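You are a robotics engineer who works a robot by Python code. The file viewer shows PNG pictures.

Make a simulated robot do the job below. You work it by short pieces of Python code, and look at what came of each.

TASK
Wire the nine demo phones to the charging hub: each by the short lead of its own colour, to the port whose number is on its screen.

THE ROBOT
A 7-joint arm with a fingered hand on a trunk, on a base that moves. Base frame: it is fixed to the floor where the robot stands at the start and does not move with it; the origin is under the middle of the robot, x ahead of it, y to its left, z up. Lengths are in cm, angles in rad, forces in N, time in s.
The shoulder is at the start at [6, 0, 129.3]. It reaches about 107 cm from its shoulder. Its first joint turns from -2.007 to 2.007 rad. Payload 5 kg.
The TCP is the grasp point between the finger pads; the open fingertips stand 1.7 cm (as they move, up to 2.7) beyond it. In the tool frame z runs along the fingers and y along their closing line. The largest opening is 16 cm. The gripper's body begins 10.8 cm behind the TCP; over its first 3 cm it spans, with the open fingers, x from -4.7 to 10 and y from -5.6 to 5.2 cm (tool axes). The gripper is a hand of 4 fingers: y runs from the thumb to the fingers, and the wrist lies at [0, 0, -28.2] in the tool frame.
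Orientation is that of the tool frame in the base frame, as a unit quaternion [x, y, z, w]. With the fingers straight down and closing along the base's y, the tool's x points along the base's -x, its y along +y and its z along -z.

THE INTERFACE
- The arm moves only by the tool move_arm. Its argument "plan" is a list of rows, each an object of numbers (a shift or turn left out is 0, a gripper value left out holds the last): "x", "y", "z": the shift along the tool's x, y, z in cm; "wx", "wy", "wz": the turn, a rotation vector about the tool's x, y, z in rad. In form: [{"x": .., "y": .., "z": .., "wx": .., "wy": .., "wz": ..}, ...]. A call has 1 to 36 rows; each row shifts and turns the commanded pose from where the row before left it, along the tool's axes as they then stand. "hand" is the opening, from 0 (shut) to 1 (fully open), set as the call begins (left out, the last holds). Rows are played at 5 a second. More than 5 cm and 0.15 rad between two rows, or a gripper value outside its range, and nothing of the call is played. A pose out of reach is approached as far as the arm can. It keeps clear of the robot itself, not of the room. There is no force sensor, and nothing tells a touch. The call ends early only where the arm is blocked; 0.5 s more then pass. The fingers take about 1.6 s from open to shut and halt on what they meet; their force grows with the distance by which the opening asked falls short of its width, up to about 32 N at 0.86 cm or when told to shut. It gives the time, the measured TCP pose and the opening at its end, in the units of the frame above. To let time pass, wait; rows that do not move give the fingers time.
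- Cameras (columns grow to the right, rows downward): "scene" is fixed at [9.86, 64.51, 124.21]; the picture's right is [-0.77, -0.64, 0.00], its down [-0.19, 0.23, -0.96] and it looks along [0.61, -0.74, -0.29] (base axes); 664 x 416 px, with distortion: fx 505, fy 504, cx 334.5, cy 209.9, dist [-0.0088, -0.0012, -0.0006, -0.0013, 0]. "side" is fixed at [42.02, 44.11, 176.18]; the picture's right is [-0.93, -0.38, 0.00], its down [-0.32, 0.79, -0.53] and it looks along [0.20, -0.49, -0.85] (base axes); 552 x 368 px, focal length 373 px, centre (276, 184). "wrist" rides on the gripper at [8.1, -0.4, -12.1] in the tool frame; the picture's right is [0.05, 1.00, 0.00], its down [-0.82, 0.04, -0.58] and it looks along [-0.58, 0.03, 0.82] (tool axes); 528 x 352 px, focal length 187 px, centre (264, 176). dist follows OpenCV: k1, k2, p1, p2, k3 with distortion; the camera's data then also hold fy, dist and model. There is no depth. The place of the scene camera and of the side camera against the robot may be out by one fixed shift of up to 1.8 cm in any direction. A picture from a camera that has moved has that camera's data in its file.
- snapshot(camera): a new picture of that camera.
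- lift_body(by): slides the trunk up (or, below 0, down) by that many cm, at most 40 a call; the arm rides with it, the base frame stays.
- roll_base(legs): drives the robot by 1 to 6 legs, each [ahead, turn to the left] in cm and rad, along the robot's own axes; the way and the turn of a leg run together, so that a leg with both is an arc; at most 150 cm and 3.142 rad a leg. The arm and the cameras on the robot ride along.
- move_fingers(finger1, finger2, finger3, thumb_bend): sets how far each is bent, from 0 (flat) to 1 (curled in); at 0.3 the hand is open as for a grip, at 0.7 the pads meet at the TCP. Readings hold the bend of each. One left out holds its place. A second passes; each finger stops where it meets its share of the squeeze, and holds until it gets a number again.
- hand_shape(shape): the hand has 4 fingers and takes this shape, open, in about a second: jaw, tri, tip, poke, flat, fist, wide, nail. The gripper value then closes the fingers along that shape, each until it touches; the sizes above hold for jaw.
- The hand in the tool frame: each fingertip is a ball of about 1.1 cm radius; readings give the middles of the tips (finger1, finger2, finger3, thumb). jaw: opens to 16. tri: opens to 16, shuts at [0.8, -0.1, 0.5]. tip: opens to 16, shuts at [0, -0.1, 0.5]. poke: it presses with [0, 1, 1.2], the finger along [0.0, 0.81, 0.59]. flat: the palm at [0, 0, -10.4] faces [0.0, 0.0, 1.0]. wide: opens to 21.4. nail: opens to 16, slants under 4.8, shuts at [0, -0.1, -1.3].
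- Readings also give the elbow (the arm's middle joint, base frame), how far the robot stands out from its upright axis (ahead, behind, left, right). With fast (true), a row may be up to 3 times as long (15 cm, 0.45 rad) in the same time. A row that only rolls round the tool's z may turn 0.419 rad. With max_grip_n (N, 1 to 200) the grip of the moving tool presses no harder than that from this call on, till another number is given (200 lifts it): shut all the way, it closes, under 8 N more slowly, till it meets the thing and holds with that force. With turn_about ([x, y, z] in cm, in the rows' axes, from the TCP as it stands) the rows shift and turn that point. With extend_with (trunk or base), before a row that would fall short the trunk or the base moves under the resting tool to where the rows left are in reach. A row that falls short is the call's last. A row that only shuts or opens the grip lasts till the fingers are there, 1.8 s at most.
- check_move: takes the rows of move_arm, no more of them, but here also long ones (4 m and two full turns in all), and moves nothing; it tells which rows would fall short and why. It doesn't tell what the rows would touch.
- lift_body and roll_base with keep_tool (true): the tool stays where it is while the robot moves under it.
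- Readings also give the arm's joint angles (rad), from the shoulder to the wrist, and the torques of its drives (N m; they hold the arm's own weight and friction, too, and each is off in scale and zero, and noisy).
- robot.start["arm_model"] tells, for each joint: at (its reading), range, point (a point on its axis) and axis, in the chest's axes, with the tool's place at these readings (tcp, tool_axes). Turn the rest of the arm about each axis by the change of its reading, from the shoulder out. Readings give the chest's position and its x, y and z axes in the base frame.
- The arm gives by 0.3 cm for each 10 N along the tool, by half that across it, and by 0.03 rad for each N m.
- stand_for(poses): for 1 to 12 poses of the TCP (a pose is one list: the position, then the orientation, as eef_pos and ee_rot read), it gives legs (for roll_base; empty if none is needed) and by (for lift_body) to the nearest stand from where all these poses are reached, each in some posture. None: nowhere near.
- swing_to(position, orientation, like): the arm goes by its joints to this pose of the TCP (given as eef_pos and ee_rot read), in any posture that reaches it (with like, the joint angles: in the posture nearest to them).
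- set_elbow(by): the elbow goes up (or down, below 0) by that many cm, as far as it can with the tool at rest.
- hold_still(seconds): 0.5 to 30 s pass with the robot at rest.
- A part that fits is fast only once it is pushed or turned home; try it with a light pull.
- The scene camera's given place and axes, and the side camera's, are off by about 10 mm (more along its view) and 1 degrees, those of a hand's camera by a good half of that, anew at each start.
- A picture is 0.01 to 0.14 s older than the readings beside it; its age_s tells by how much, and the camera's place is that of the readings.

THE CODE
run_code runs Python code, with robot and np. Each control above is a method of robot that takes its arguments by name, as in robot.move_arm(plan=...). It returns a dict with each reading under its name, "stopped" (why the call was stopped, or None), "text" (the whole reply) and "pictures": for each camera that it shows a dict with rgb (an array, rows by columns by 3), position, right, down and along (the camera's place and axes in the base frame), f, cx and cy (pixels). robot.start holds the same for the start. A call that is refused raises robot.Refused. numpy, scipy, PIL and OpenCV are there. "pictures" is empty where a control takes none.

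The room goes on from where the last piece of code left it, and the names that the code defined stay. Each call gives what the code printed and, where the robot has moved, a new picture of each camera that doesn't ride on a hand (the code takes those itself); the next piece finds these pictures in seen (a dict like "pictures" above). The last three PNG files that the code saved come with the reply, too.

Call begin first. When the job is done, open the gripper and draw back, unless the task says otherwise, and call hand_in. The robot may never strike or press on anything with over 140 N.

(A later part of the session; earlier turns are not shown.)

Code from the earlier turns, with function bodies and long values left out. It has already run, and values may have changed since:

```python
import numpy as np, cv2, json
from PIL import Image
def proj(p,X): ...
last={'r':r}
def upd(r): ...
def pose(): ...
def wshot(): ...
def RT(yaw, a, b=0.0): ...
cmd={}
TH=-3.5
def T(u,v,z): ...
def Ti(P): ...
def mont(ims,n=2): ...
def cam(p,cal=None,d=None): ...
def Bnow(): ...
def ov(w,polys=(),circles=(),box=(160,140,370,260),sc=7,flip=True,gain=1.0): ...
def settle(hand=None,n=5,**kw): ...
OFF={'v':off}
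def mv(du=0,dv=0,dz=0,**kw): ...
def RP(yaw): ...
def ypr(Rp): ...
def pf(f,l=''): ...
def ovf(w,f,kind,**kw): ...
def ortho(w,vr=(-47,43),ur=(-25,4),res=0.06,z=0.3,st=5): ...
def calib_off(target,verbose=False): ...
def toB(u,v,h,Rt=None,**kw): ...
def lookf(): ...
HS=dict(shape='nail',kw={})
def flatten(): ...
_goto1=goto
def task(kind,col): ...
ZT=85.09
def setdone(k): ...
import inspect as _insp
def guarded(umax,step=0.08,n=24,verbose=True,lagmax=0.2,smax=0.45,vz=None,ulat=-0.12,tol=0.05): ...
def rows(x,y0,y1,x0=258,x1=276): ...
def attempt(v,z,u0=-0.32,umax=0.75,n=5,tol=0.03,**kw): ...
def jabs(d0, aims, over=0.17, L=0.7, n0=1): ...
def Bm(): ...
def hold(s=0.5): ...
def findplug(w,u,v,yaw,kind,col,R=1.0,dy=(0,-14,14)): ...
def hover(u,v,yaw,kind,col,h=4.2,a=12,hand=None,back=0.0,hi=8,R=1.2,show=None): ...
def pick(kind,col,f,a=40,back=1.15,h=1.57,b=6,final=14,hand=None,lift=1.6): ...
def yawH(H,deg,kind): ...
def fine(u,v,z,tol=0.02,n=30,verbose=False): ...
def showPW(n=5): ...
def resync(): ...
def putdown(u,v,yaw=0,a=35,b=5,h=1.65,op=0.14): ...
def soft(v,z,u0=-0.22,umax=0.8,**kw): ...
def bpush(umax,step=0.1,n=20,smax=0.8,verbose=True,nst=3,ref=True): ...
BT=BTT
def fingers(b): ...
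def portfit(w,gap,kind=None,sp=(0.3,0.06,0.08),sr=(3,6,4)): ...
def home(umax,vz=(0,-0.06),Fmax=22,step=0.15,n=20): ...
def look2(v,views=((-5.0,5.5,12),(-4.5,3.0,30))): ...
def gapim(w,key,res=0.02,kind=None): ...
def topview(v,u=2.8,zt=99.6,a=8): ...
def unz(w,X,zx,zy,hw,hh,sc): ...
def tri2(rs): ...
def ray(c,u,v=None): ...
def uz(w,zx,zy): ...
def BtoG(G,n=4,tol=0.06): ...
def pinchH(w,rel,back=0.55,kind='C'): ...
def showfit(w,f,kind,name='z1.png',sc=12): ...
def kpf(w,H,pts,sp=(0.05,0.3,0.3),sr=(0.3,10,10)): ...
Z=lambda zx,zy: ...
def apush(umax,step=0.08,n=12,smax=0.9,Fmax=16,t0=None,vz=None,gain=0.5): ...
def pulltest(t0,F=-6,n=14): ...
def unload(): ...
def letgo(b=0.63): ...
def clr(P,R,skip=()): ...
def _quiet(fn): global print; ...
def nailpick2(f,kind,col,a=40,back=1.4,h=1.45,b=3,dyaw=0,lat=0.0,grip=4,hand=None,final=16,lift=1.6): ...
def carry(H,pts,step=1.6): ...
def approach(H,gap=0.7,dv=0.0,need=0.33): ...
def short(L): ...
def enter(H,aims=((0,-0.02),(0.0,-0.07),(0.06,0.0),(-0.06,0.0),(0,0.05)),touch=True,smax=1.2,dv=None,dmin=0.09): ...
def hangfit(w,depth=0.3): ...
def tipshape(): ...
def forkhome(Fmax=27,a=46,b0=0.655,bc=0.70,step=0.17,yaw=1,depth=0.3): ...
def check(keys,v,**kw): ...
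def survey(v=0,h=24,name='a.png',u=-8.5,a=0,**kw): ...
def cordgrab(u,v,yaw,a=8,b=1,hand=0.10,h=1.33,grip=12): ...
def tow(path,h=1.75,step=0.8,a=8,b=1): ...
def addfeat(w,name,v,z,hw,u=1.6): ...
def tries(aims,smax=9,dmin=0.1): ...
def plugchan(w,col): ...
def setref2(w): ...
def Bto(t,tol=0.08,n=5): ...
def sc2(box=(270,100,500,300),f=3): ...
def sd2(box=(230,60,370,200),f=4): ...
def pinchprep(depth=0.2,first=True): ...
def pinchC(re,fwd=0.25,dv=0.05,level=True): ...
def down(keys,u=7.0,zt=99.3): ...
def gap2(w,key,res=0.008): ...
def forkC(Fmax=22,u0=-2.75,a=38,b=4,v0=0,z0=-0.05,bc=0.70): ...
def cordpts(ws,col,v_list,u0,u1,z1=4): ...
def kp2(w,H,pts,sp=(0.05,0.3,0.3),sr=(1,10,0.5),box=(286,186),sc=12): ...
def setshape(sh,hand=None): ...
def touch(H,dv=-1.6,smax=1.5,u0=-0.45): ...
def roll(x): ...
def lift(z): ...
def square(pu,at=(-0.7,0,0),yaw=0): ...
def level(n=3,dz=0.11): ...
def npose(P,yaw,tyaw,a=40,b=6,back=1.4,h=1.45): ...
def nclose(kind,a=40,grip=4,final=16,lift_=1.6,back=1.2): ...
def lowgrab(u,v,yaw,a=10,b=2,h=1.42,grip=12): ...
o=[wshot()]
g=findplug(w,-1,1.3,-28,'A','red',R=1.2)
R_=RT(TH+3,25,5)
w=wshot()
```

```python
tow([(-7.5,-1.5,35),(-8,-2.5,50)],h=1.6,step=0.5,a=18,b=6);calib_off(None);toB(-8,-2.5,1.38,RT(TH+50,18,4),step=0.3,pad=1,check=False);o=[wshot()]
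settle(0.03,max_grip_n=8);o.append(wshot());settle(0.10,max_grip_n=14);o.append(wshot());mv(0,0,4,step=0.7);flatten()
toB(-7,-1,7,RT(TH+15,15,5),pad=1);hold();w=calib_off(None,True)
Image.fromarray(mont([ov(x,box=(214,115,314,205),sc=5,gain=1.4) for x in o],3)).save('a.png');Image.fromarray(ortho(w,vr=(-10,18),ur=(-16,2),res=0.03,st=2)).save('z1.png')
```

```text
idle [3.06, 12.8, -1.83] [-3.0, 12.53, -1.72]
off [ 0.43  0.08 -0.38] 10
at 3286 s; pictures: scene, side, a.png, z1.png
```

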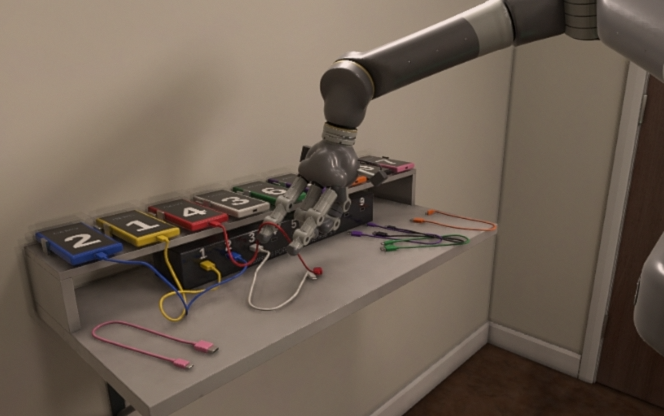

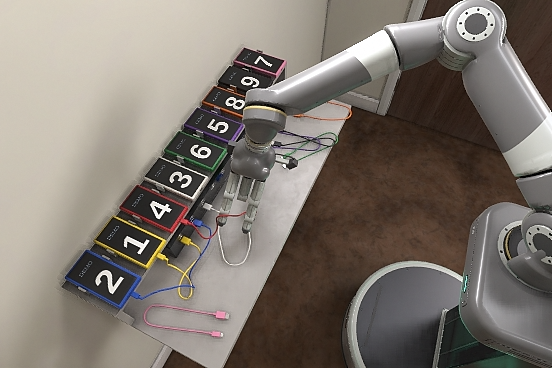

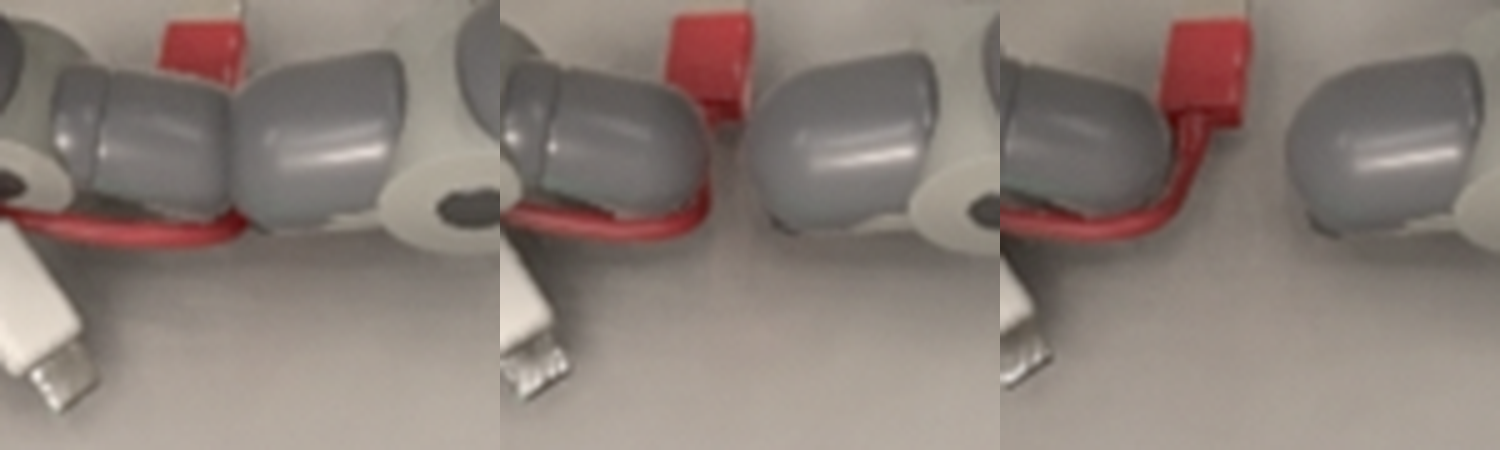

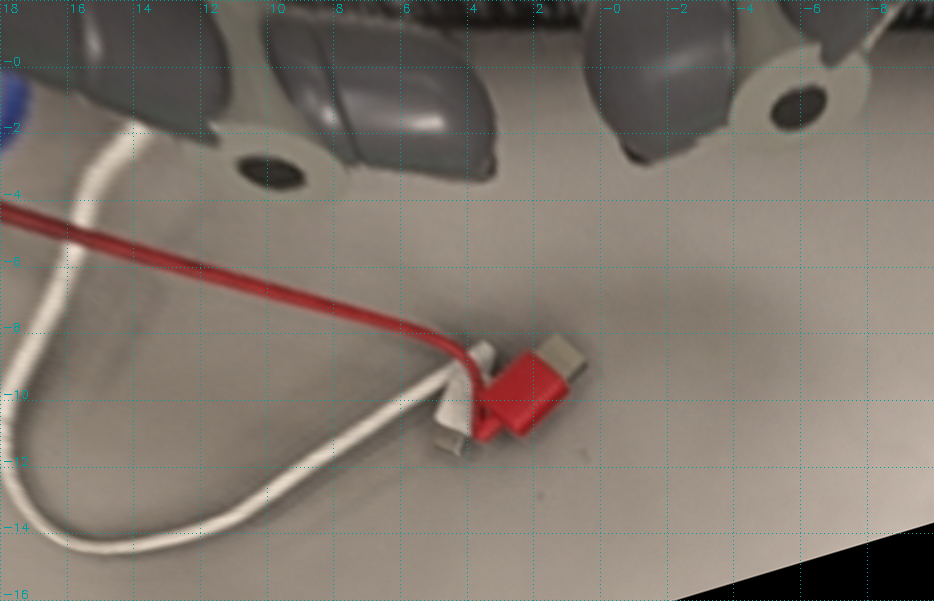

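```python
Image.fromarray(sc2((210,195,350,315),8)).save('z1.png');Image.fromarray(sd2((180,160,290,270),8)).save('a.png')
```

```text
at 3286 s; pictures: z1.png, a.png
```

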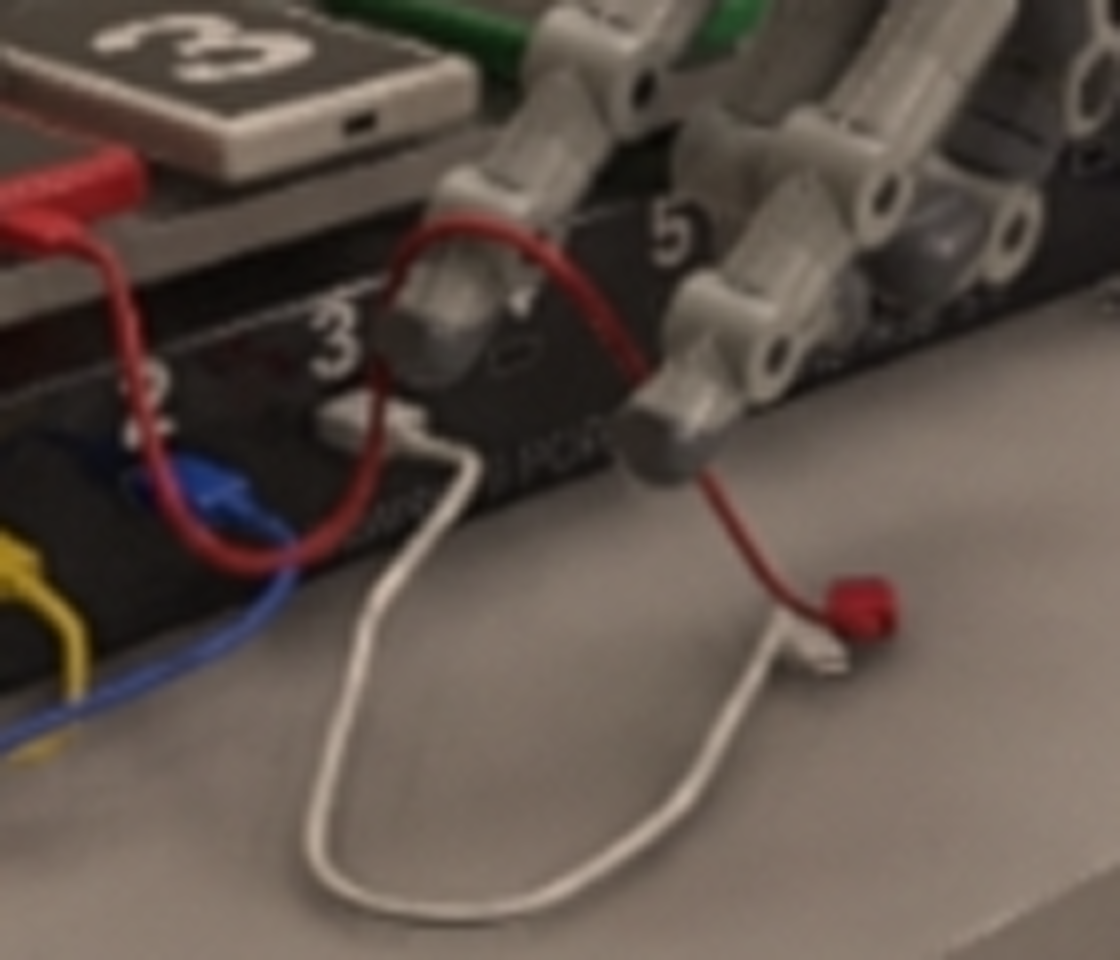

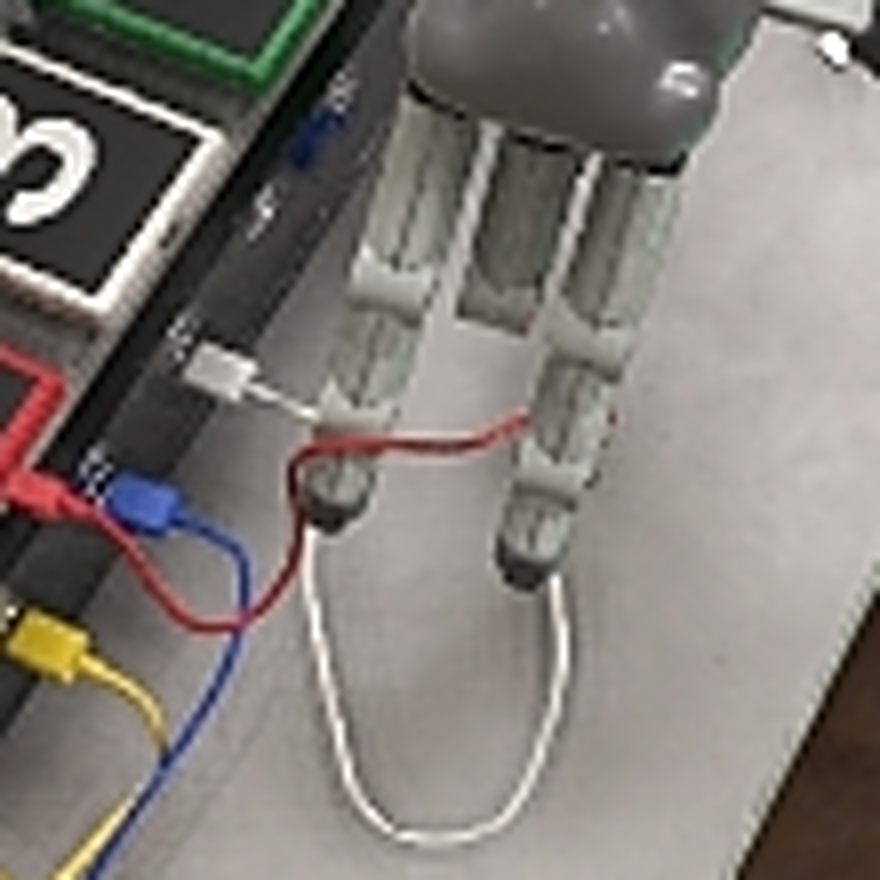

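```python
mv(-1,-4,0,step=0.6);s1=sc2((210,195,390,315),4)
upd(robot.move_fingers(finger1=0.1,finger3=0.3));s2=sc2((210,195,390,315),4)
mv(0,-3,1,step=0.6);hold(1);s3=sc2((210,195,390,315),4)
Image.fromarray(np.hstack([s1,s2,s3])).save('z1.png')
```

```text
at 3292 s; pictures: scene, side
```

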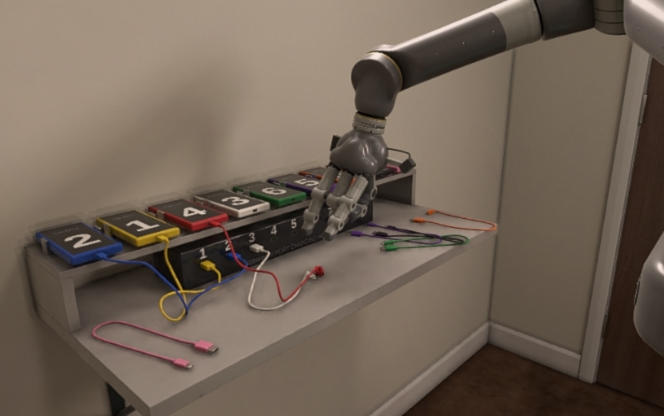

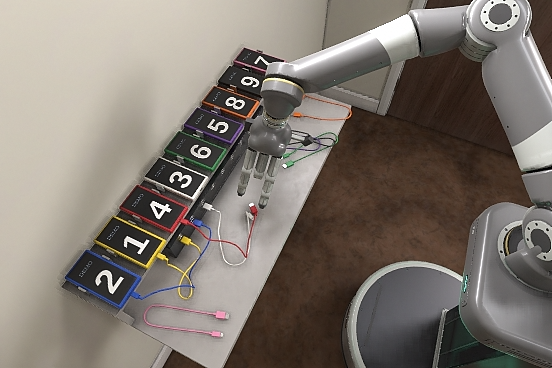

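```python
flatten();toB(-9,-2,10,RT(TH+10,12,8));toB(-8.5,1,8,RT(TH+10,12,8),pad=1);hold();w=calib_off(None,True)
Image.fromarray(ortho(w,vr=(-6,18),ur=(-17,-2),res=0.022,st=2)).save('z1.png');Image.fromarray(sc2((240,240,350,320),9)).save('a.png')
```

```text
idle [2.98, 12.18, -1.17] [-3.03, 12.39, -1.41]
off [ 0.65  0.24 -0.36] 12
at 3297 s; pictures: scene, side, z1.png, a.png
```

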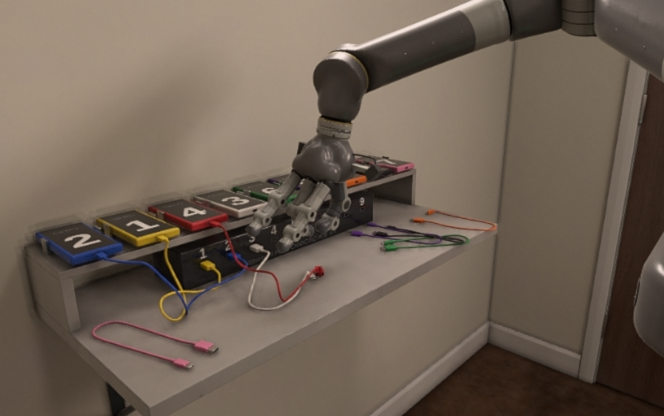

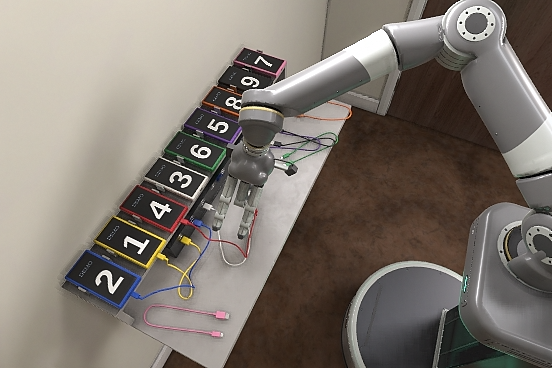

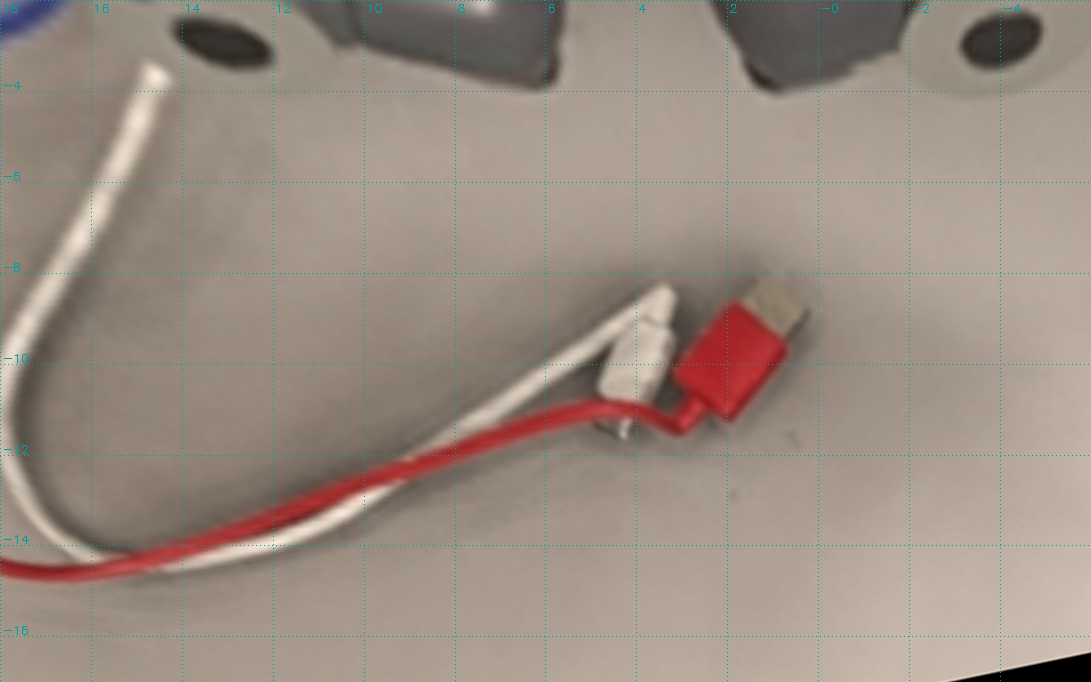

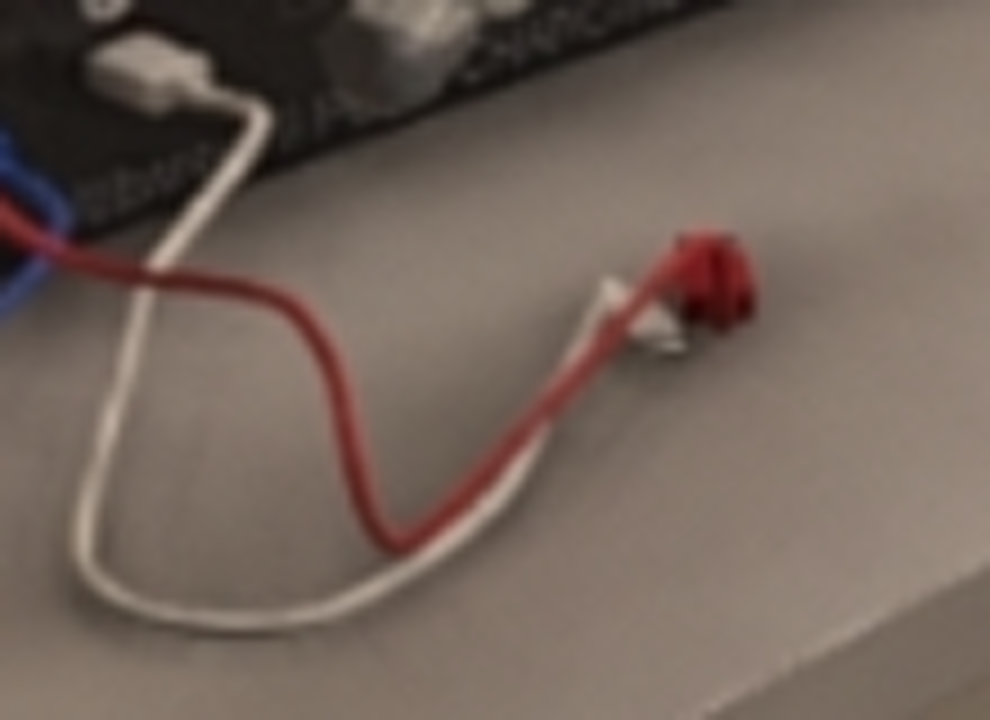

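```python
Wa=w;toB(-13,3,5.5,RT(TH+10,33,9),pad=1);hold();Wb=calib_off(None,True)
print([(float(a),b,float(c)) for a,b,c in cordpts([Wa,Wb],'red',[3.5,4,4.5,5,6,7,8,10,12],-16,-9,4)])
Image.fromarray(ortho(Wb,vr=(-6,18),ur=(-17,-2),res=0.022,st=2)).save('z1.png')
```

```text
off [0.66 0.1  0.14] 10
[(-11.76, 3.5, 2.44), (-11.8, 4, 2.48), (-11.92, 4.5, 2.56), (-12.04, 5, 2.44), (-12.24, 6, 2.16), (-12.32, 7, 1.72), (-12.52, 8, 1.4), (-12.88, 10, 0.76), (-13.48, 12, 0.48)]
at 3299 s; pictures: scene, side, z1.png
```

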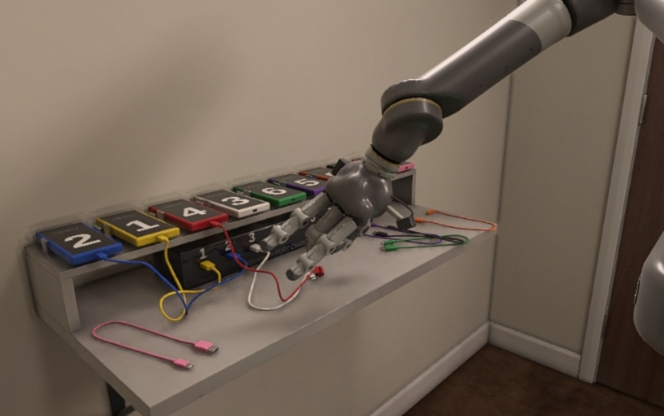

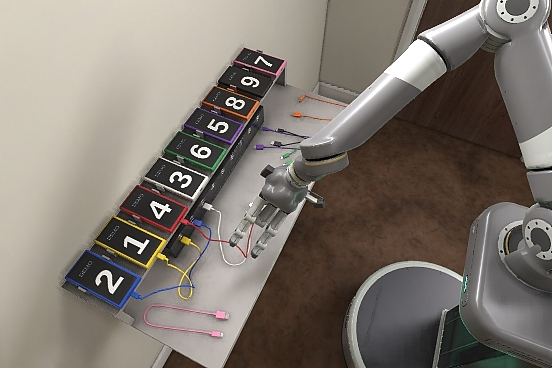

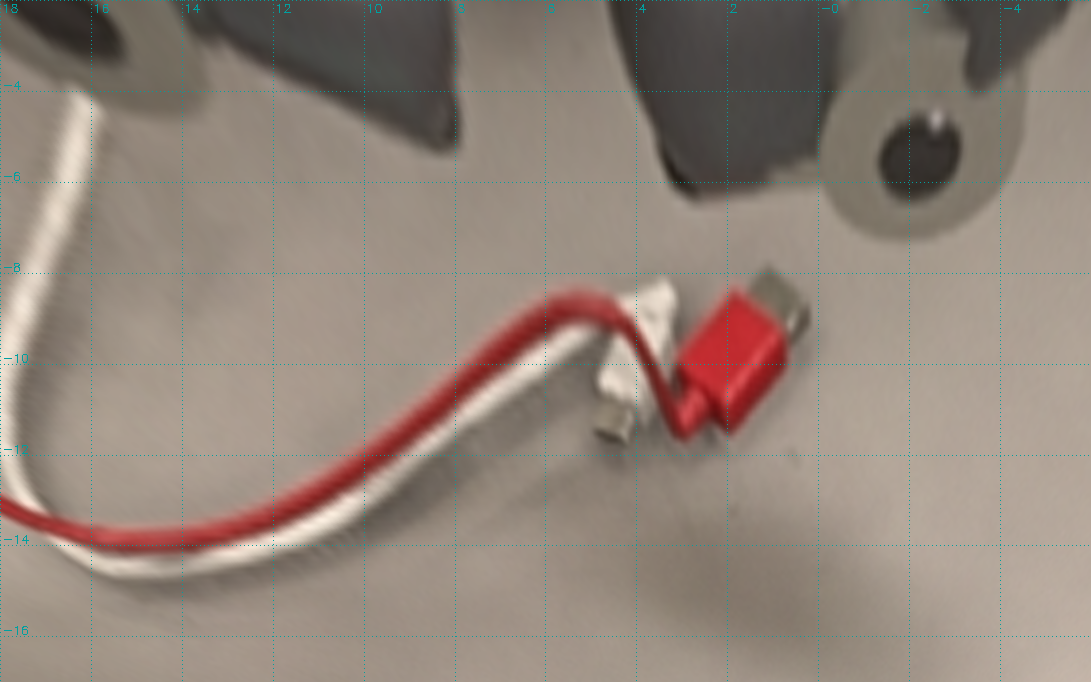

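```python
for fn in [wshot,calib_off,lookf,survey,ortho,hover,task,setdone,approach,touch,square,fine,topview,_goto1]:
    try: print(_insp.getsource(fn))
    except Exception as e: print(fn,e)
w=wshot();Image.fromarray(ov(w,box=(120,60,420,300),sc=4,gain=1.3)).save('a.png')
Image.fromarray(sd2()).save('z1.png');Image.fromarray(sc2()).save('z2.png')
print(Ti(Bnow())-[0,0,ZT])
```

```text
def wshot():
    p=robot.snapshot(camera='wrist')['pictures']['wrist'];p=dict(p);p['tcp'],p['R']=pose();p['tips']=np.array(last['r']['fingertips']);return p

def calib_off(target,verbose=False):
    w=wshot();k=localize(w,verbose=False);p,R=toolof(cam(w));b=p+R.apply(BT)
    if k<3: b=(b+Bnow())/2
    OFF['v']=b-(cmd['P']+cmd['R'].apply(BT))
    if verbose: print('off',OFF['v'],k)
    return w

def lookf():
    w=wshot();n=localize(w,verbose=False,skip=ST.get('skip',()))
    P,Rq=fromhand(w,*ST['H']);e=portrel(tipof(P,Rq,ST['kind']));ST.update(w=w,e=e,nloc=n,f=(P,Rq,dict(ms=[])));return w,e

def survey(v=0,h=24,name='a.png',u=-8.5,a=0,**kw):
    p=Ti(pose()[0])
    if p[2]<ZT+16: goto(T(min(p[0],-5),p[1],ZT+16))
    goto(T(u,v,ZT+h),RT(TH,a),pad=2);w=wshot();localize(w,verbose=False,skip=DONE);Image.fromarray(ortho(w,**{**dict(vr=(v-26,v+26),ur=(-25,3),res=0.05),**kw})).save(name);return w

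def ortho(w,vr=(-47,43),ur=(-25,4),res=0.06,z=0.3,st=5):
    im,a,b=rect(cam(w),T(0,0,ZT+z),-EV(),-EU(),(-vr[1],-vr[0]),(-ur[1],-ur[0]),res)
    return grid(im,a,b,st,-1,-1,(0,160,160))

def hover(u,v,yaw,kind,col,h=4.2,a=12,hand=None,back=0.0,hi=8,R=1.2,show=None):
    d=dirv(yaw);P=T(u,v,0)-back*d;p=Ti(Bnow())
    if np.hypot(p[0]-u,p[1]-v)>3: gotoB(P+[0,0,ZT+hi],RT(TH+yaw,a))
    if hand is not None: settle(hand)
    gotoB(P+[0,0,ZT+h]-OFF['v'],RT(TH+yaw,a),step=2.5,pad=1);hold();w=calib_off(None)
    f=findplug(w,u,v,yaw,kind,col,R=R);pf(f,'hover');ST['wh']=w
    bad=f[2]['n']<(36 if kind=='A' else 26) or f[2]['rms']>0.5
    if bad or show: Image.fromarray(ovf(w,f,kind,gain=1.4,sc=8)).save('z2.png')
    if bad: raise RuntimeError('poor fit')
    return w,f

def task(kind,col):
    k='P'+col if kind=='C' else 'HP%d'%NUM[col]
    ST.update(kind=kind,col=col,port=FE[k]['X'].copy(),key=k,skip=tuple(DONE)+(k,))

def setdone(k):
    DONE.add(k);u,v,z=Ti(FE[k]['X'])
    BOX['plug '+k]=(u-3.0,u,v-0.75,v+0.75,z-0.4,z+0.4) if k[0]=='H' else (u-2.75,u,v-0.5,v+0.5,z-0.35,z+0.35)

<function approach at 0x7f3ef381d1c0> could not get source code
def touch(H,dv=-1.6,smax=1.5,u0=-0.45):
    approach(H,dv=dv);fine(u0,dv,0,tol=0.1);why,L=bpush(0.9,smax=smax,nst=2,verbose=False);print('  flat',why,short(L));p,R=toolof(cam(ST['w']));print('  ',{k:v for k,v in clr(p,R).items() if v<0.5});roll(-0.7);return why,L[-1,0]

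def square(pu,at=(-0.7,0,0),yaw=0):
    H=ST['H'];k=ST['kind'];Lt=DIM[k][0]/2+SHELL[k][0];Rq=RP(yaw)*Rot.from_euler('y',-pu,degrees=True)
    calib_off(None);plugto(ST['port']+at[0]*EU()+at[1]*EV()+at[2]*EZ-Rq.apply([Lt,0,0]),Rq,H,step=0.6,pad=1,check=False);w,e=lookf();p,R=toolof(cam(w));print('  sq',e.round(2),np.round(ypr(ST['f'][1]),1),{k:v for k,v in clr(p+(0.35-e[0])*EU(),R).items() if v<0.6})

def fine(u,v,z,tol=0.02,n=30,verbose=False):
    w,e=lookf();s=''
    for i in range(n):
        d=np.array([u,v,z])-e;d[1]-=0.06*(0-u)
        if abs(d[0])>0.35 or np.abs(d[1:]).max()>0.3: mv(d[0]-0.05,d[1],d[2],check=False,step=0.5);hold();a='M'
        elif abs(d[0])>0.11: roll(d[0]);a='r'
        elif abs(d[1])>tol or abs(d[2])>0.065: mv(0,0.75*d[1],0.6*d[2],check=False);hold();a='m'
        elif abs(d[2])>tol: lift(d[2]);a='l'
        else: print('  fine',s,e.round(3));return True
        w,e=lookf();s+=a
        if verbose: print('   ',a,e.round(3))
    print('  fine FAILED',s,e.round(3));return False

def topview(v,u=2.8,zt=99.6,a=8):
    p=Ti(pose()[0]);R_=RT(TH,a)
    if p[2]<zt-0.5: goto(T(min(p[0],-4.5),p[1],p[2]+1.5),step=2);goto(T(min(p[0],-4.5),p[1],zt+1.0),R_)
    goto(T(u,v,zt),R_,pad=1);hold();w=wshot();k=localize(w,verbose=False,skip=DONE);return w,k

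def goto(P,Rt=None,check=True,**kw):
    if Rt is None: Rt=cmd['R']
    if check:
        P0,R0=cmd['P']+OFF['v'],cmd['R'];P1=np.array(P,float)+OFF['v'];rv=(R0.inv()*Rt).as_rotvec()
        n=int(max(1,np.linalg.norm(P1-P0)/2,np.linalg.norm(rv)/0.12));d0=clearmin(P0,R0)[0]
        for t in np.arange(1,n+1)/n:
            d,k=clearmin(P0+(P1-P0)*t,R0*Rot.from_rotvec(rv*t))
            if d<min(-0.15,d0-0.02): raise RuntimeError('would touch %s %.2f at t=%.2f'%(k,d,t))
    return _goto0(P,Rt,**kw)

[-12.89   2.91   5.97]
at 3299 s; pictures: a.png, z1.png, z2.png
```

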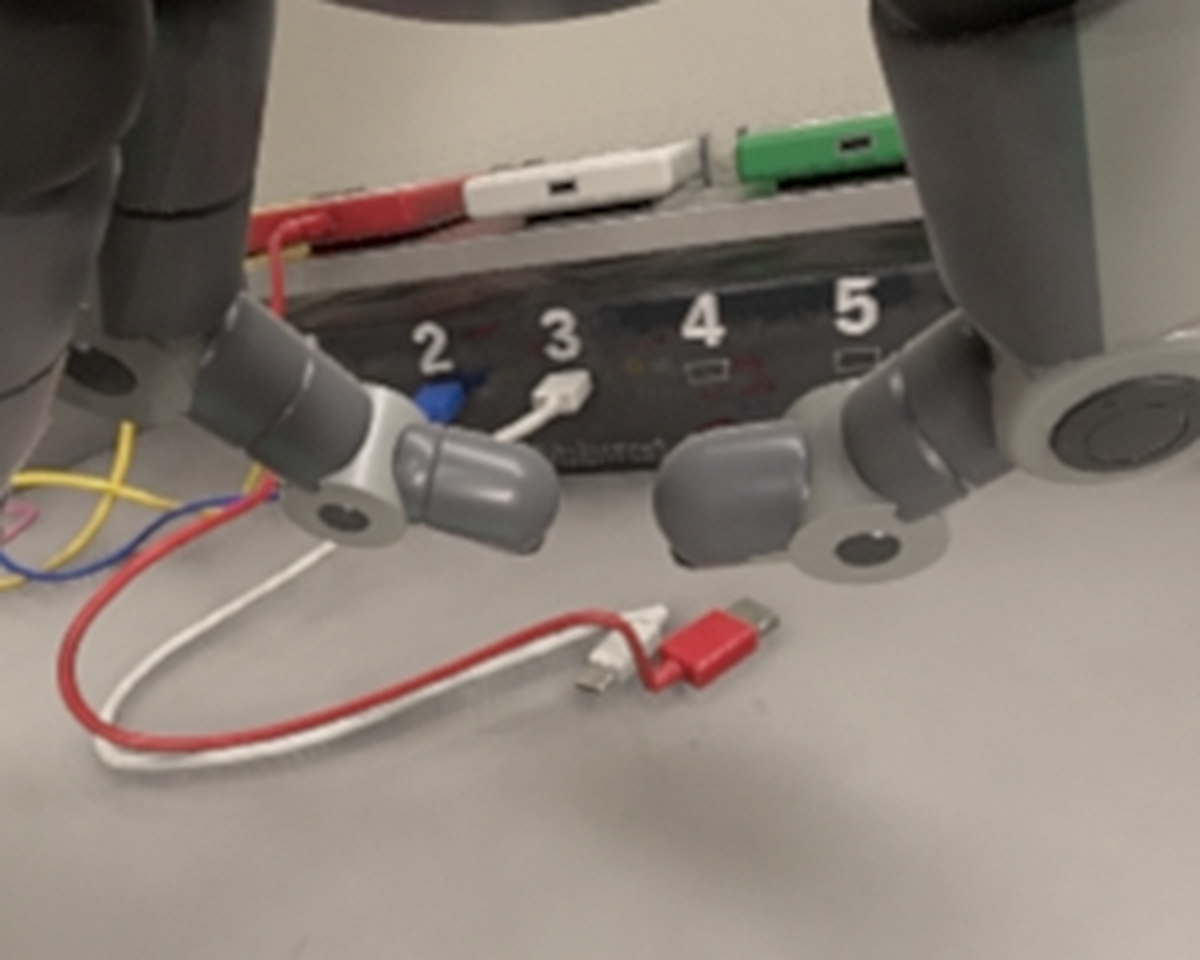

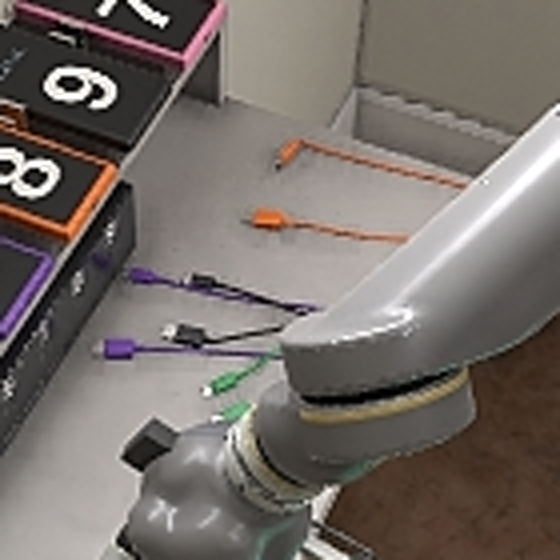

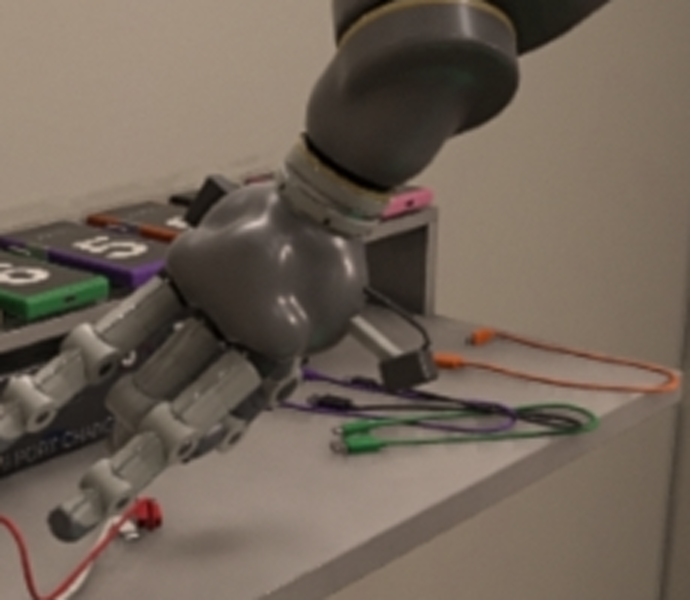

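```python
cmd['P'],cmd['R']=pose();OFF['v']=np.zeros(3)
print(ypr(RP(0).inv()*RP(0)),HS)
toB(-13,3,12,step=2)
toB(-12.5,4.7,12,RT(TH+85,8,1),step=2,rstep=0.12)
toB(-12.0,4.7,6.0,step=1.5,pad=1);hold();w=calib_off(None);print(w.get('ob'),OFF['v'])
toB(-12.0,4.7,5.2,step=1.5,pad=1);hold();w=calib_off(None);c=cam(w)
pts=[T(u,v,ZT+z) for u,v,z in [(-11.8,4,2.5),(-12.0,5,2.45),(-12.25,6,2.15),(-12.5,8,1.4)]]
Image.fromarray(ov(w,[(proj(c,np.array(pts)),(0,255,0))],box=(180,80,360,230),sc=6,gain=1.3)).save('a.png')
print(Ti(Bnow())-[0,0,ZT],last['r']['fingertips'])
Image.fromarray(sc2((270,180,430,300),6)).save('z2.png')
```

```text
[ 3.5 -0.   0. ] {'shape': 'nail', 'kw': {}}
['Dred', 'H4', 'HP4', 'Pwhite'] [-0.2   0.    0.11]
[-11.89   4.69   5.32] [[2.98, 12.18, -1.17], [0.03, 1.96, -1.18], [-3.05, 12.92, -1.87], [0.03, -2.1, -1.41]]
at 3306 s; pictures: scene, side, a.png, z2.png
```

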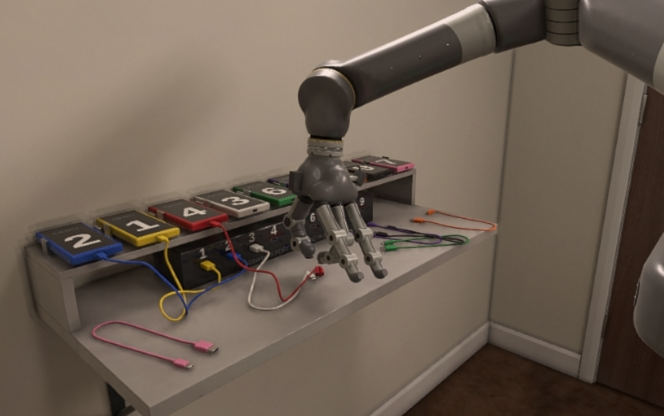

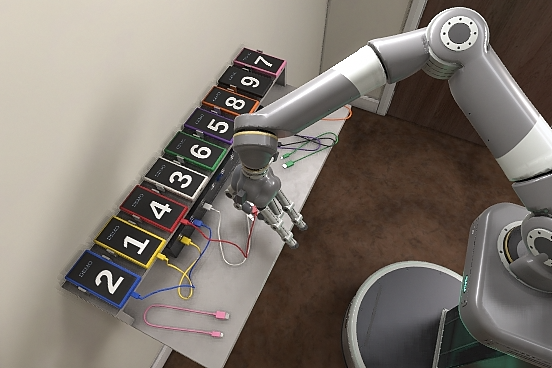

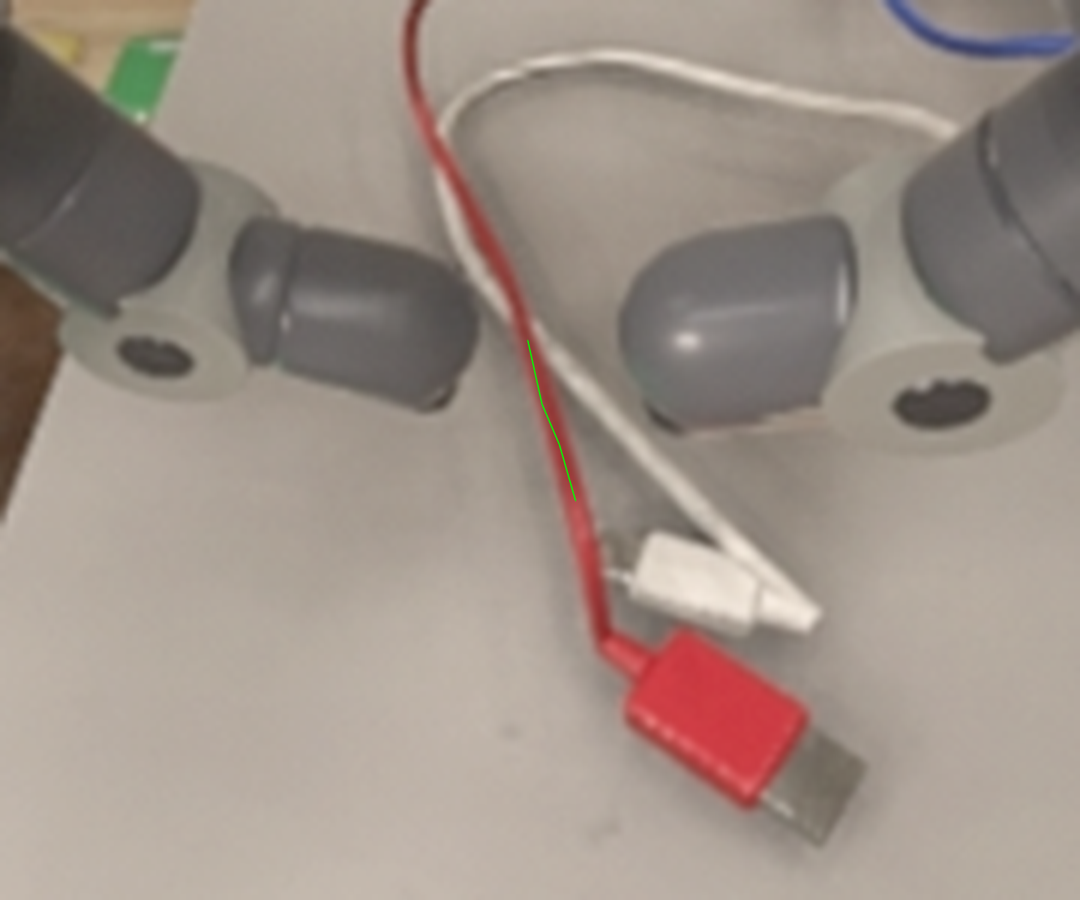

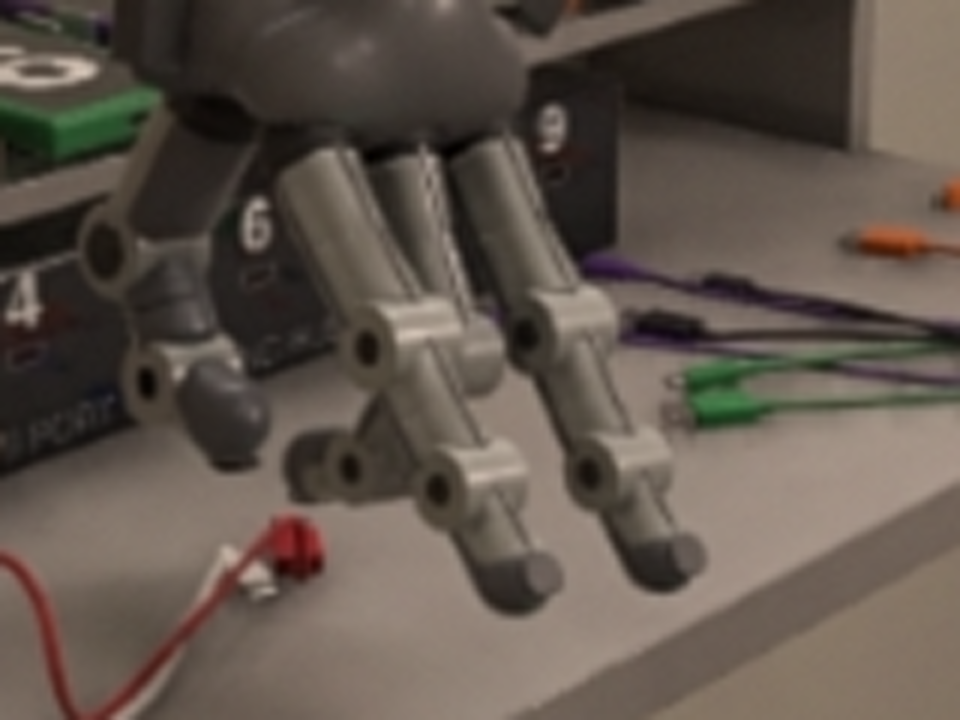

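```python
toB(-11.9,4.3,3.4,step=0.7,pad=1);w0=calib_off(None);toB(-11.9,4.3,3.35,step=0.5,pad=1,check=False)
w1=wshot();settle(0.0,max_grip_n=5,n=8);r=settle(0.0,max_grip_n=12);flatten();w2=wshot();t=r['fingertips'];print('gap %.2f'%(t[1][1]-t[3][1]-1.6))
mv(0,0,1.5,step=0.7,pad=1);w3=wshot()
Image.fromarray(mont([ov(x,box=(220,100,310,210),sc=4,gain=1.3) for x in (w1,w2,w3)],3)).save('a.png')
Image.fromarray(sc2((270,200,390,300),8)).save('z2.png')
```

```text
idle [3.01, 12.6, -1.59] [-3.0, 12.6, -1.6]
gap 0.16
at 3318 s; pictures: scene, side, a.png, z2.png
```

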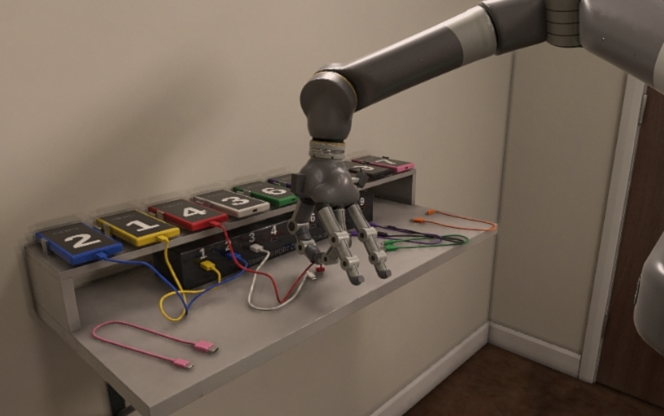

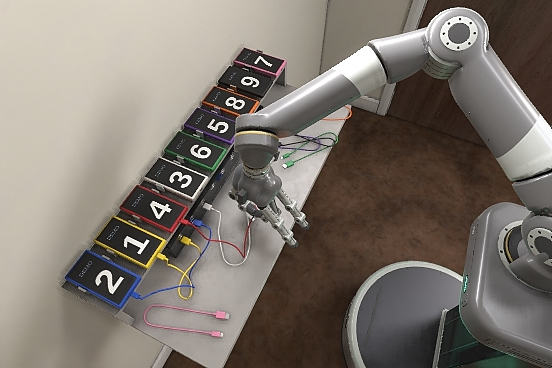

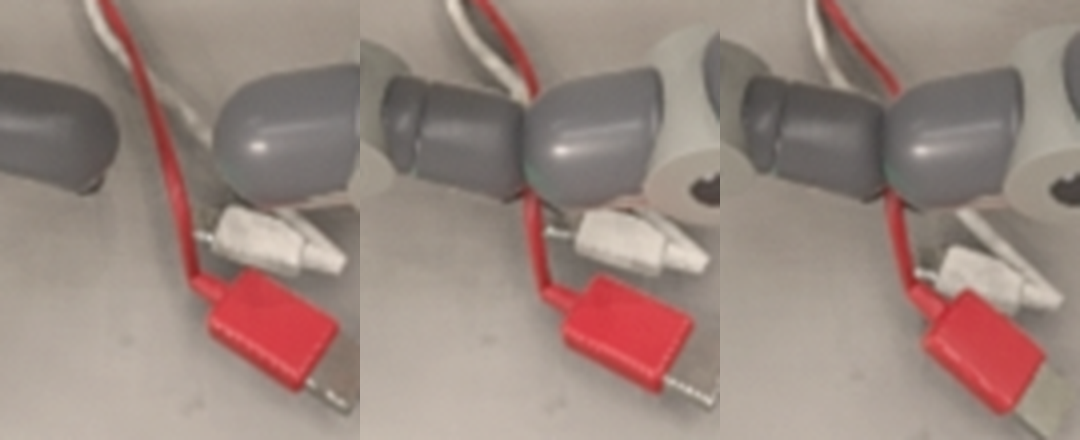

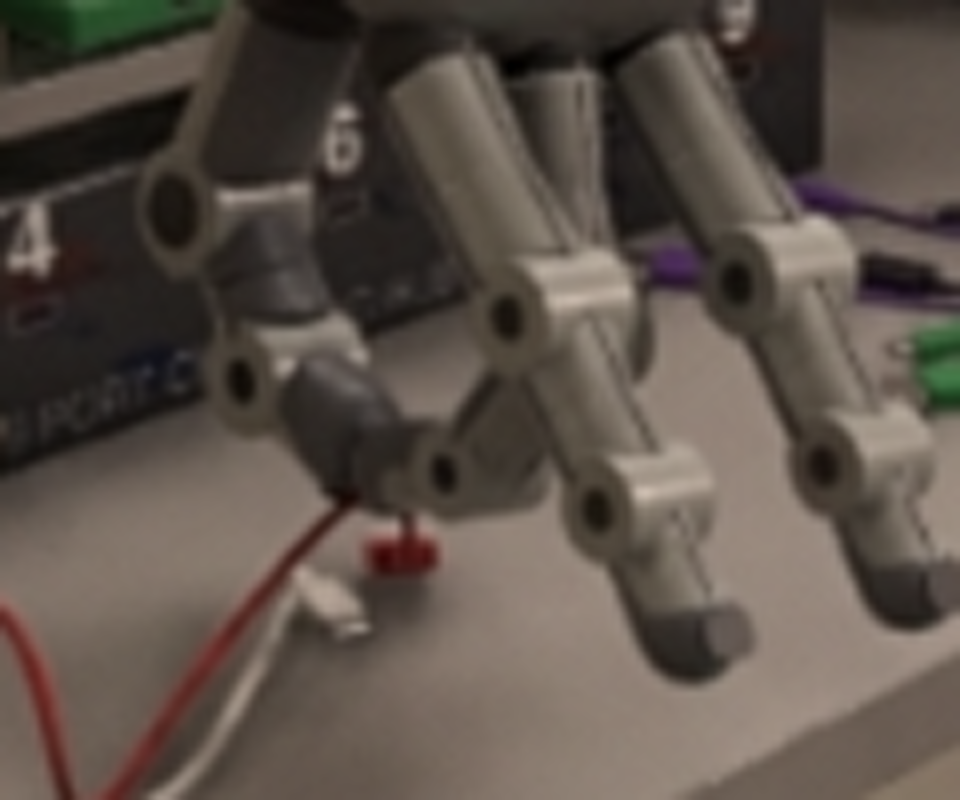

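```python
toB(-12.3,-2.5,4.9,RT(TH+88,8,1),step=1.2);w1=wshot()
toB(-12.3,-2.5,3.4,step=0.6,pad=1);calib_off(None);w2=wshot()
toB(-12.3,-2.5,2.7,step=0.4,pad=1);w3=wshot()
Image.fromarray(mont([ov(x,box=(200,80,330,230),sc=3,gain=1.3) for x in (w1,w2,w3)],3)).save('a.png')
Image.fromarray(sc2((240,190,400,320),6)).save('z2.png')
```

```text
at 3321 s; pictures: scene, side, a.png, z2.png
```

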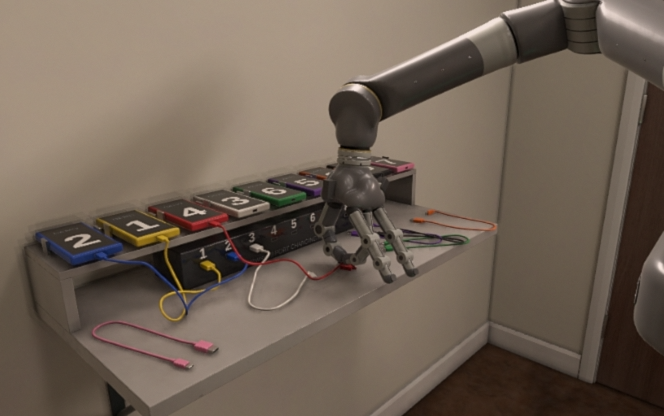

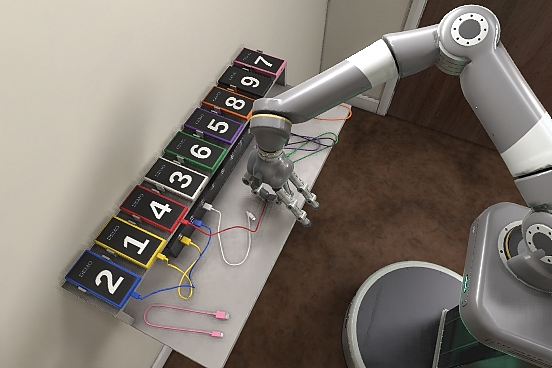

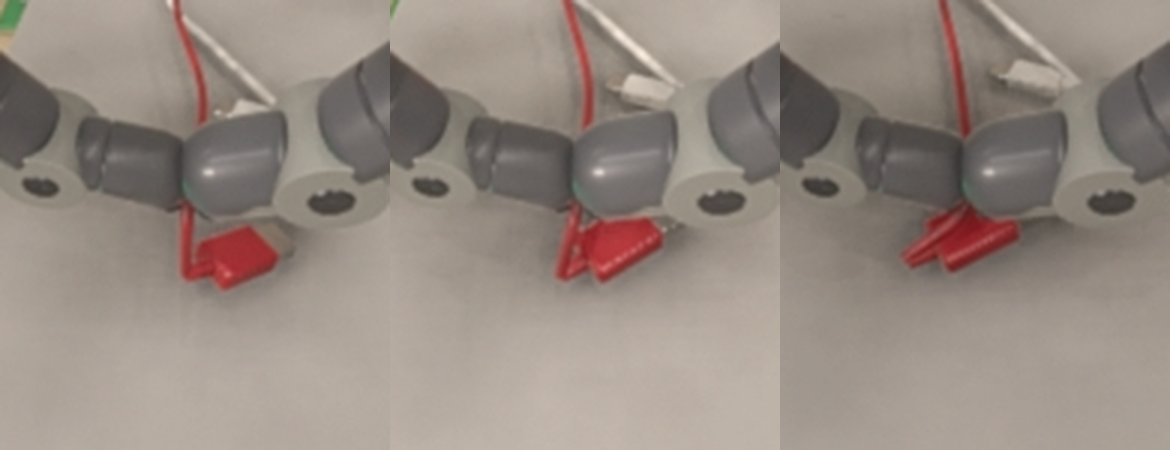

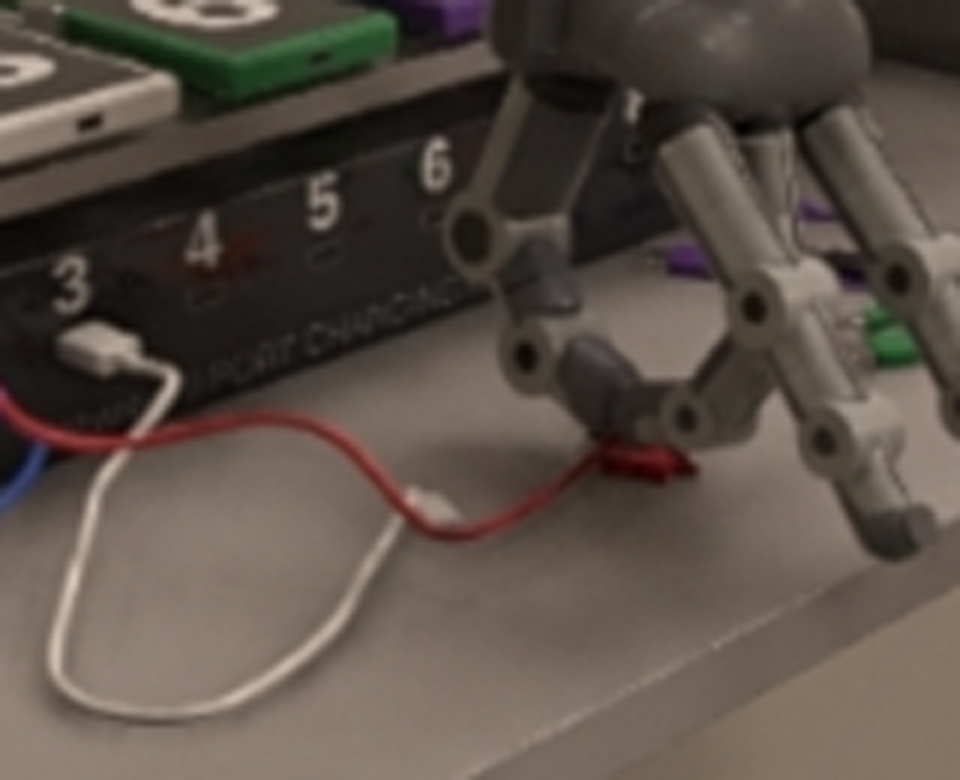

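```python
toB(-14.5,-3.0,2.7,step=0.6,pad=1);w1=wshot()
toB(-16.0,-3.3,2.2,RT(TH+95,8,1),step=0.6,pad=1);w2=wshot()
toB(-17.0,-3.3,1.8,step=0.5,pad=1);w3=wshot()
Image.fromarray(mont([ov(x,box=(180,80,330,230),sc=3,gain=1.3) for x in (w1,w2,w3)],3)).save('a.png')
Image.fromarray(sc2((240,190,400,320),6)).save('z2.png')
```

```text
at 3325 s; pictures: scene, side, a.png, z2.png
```

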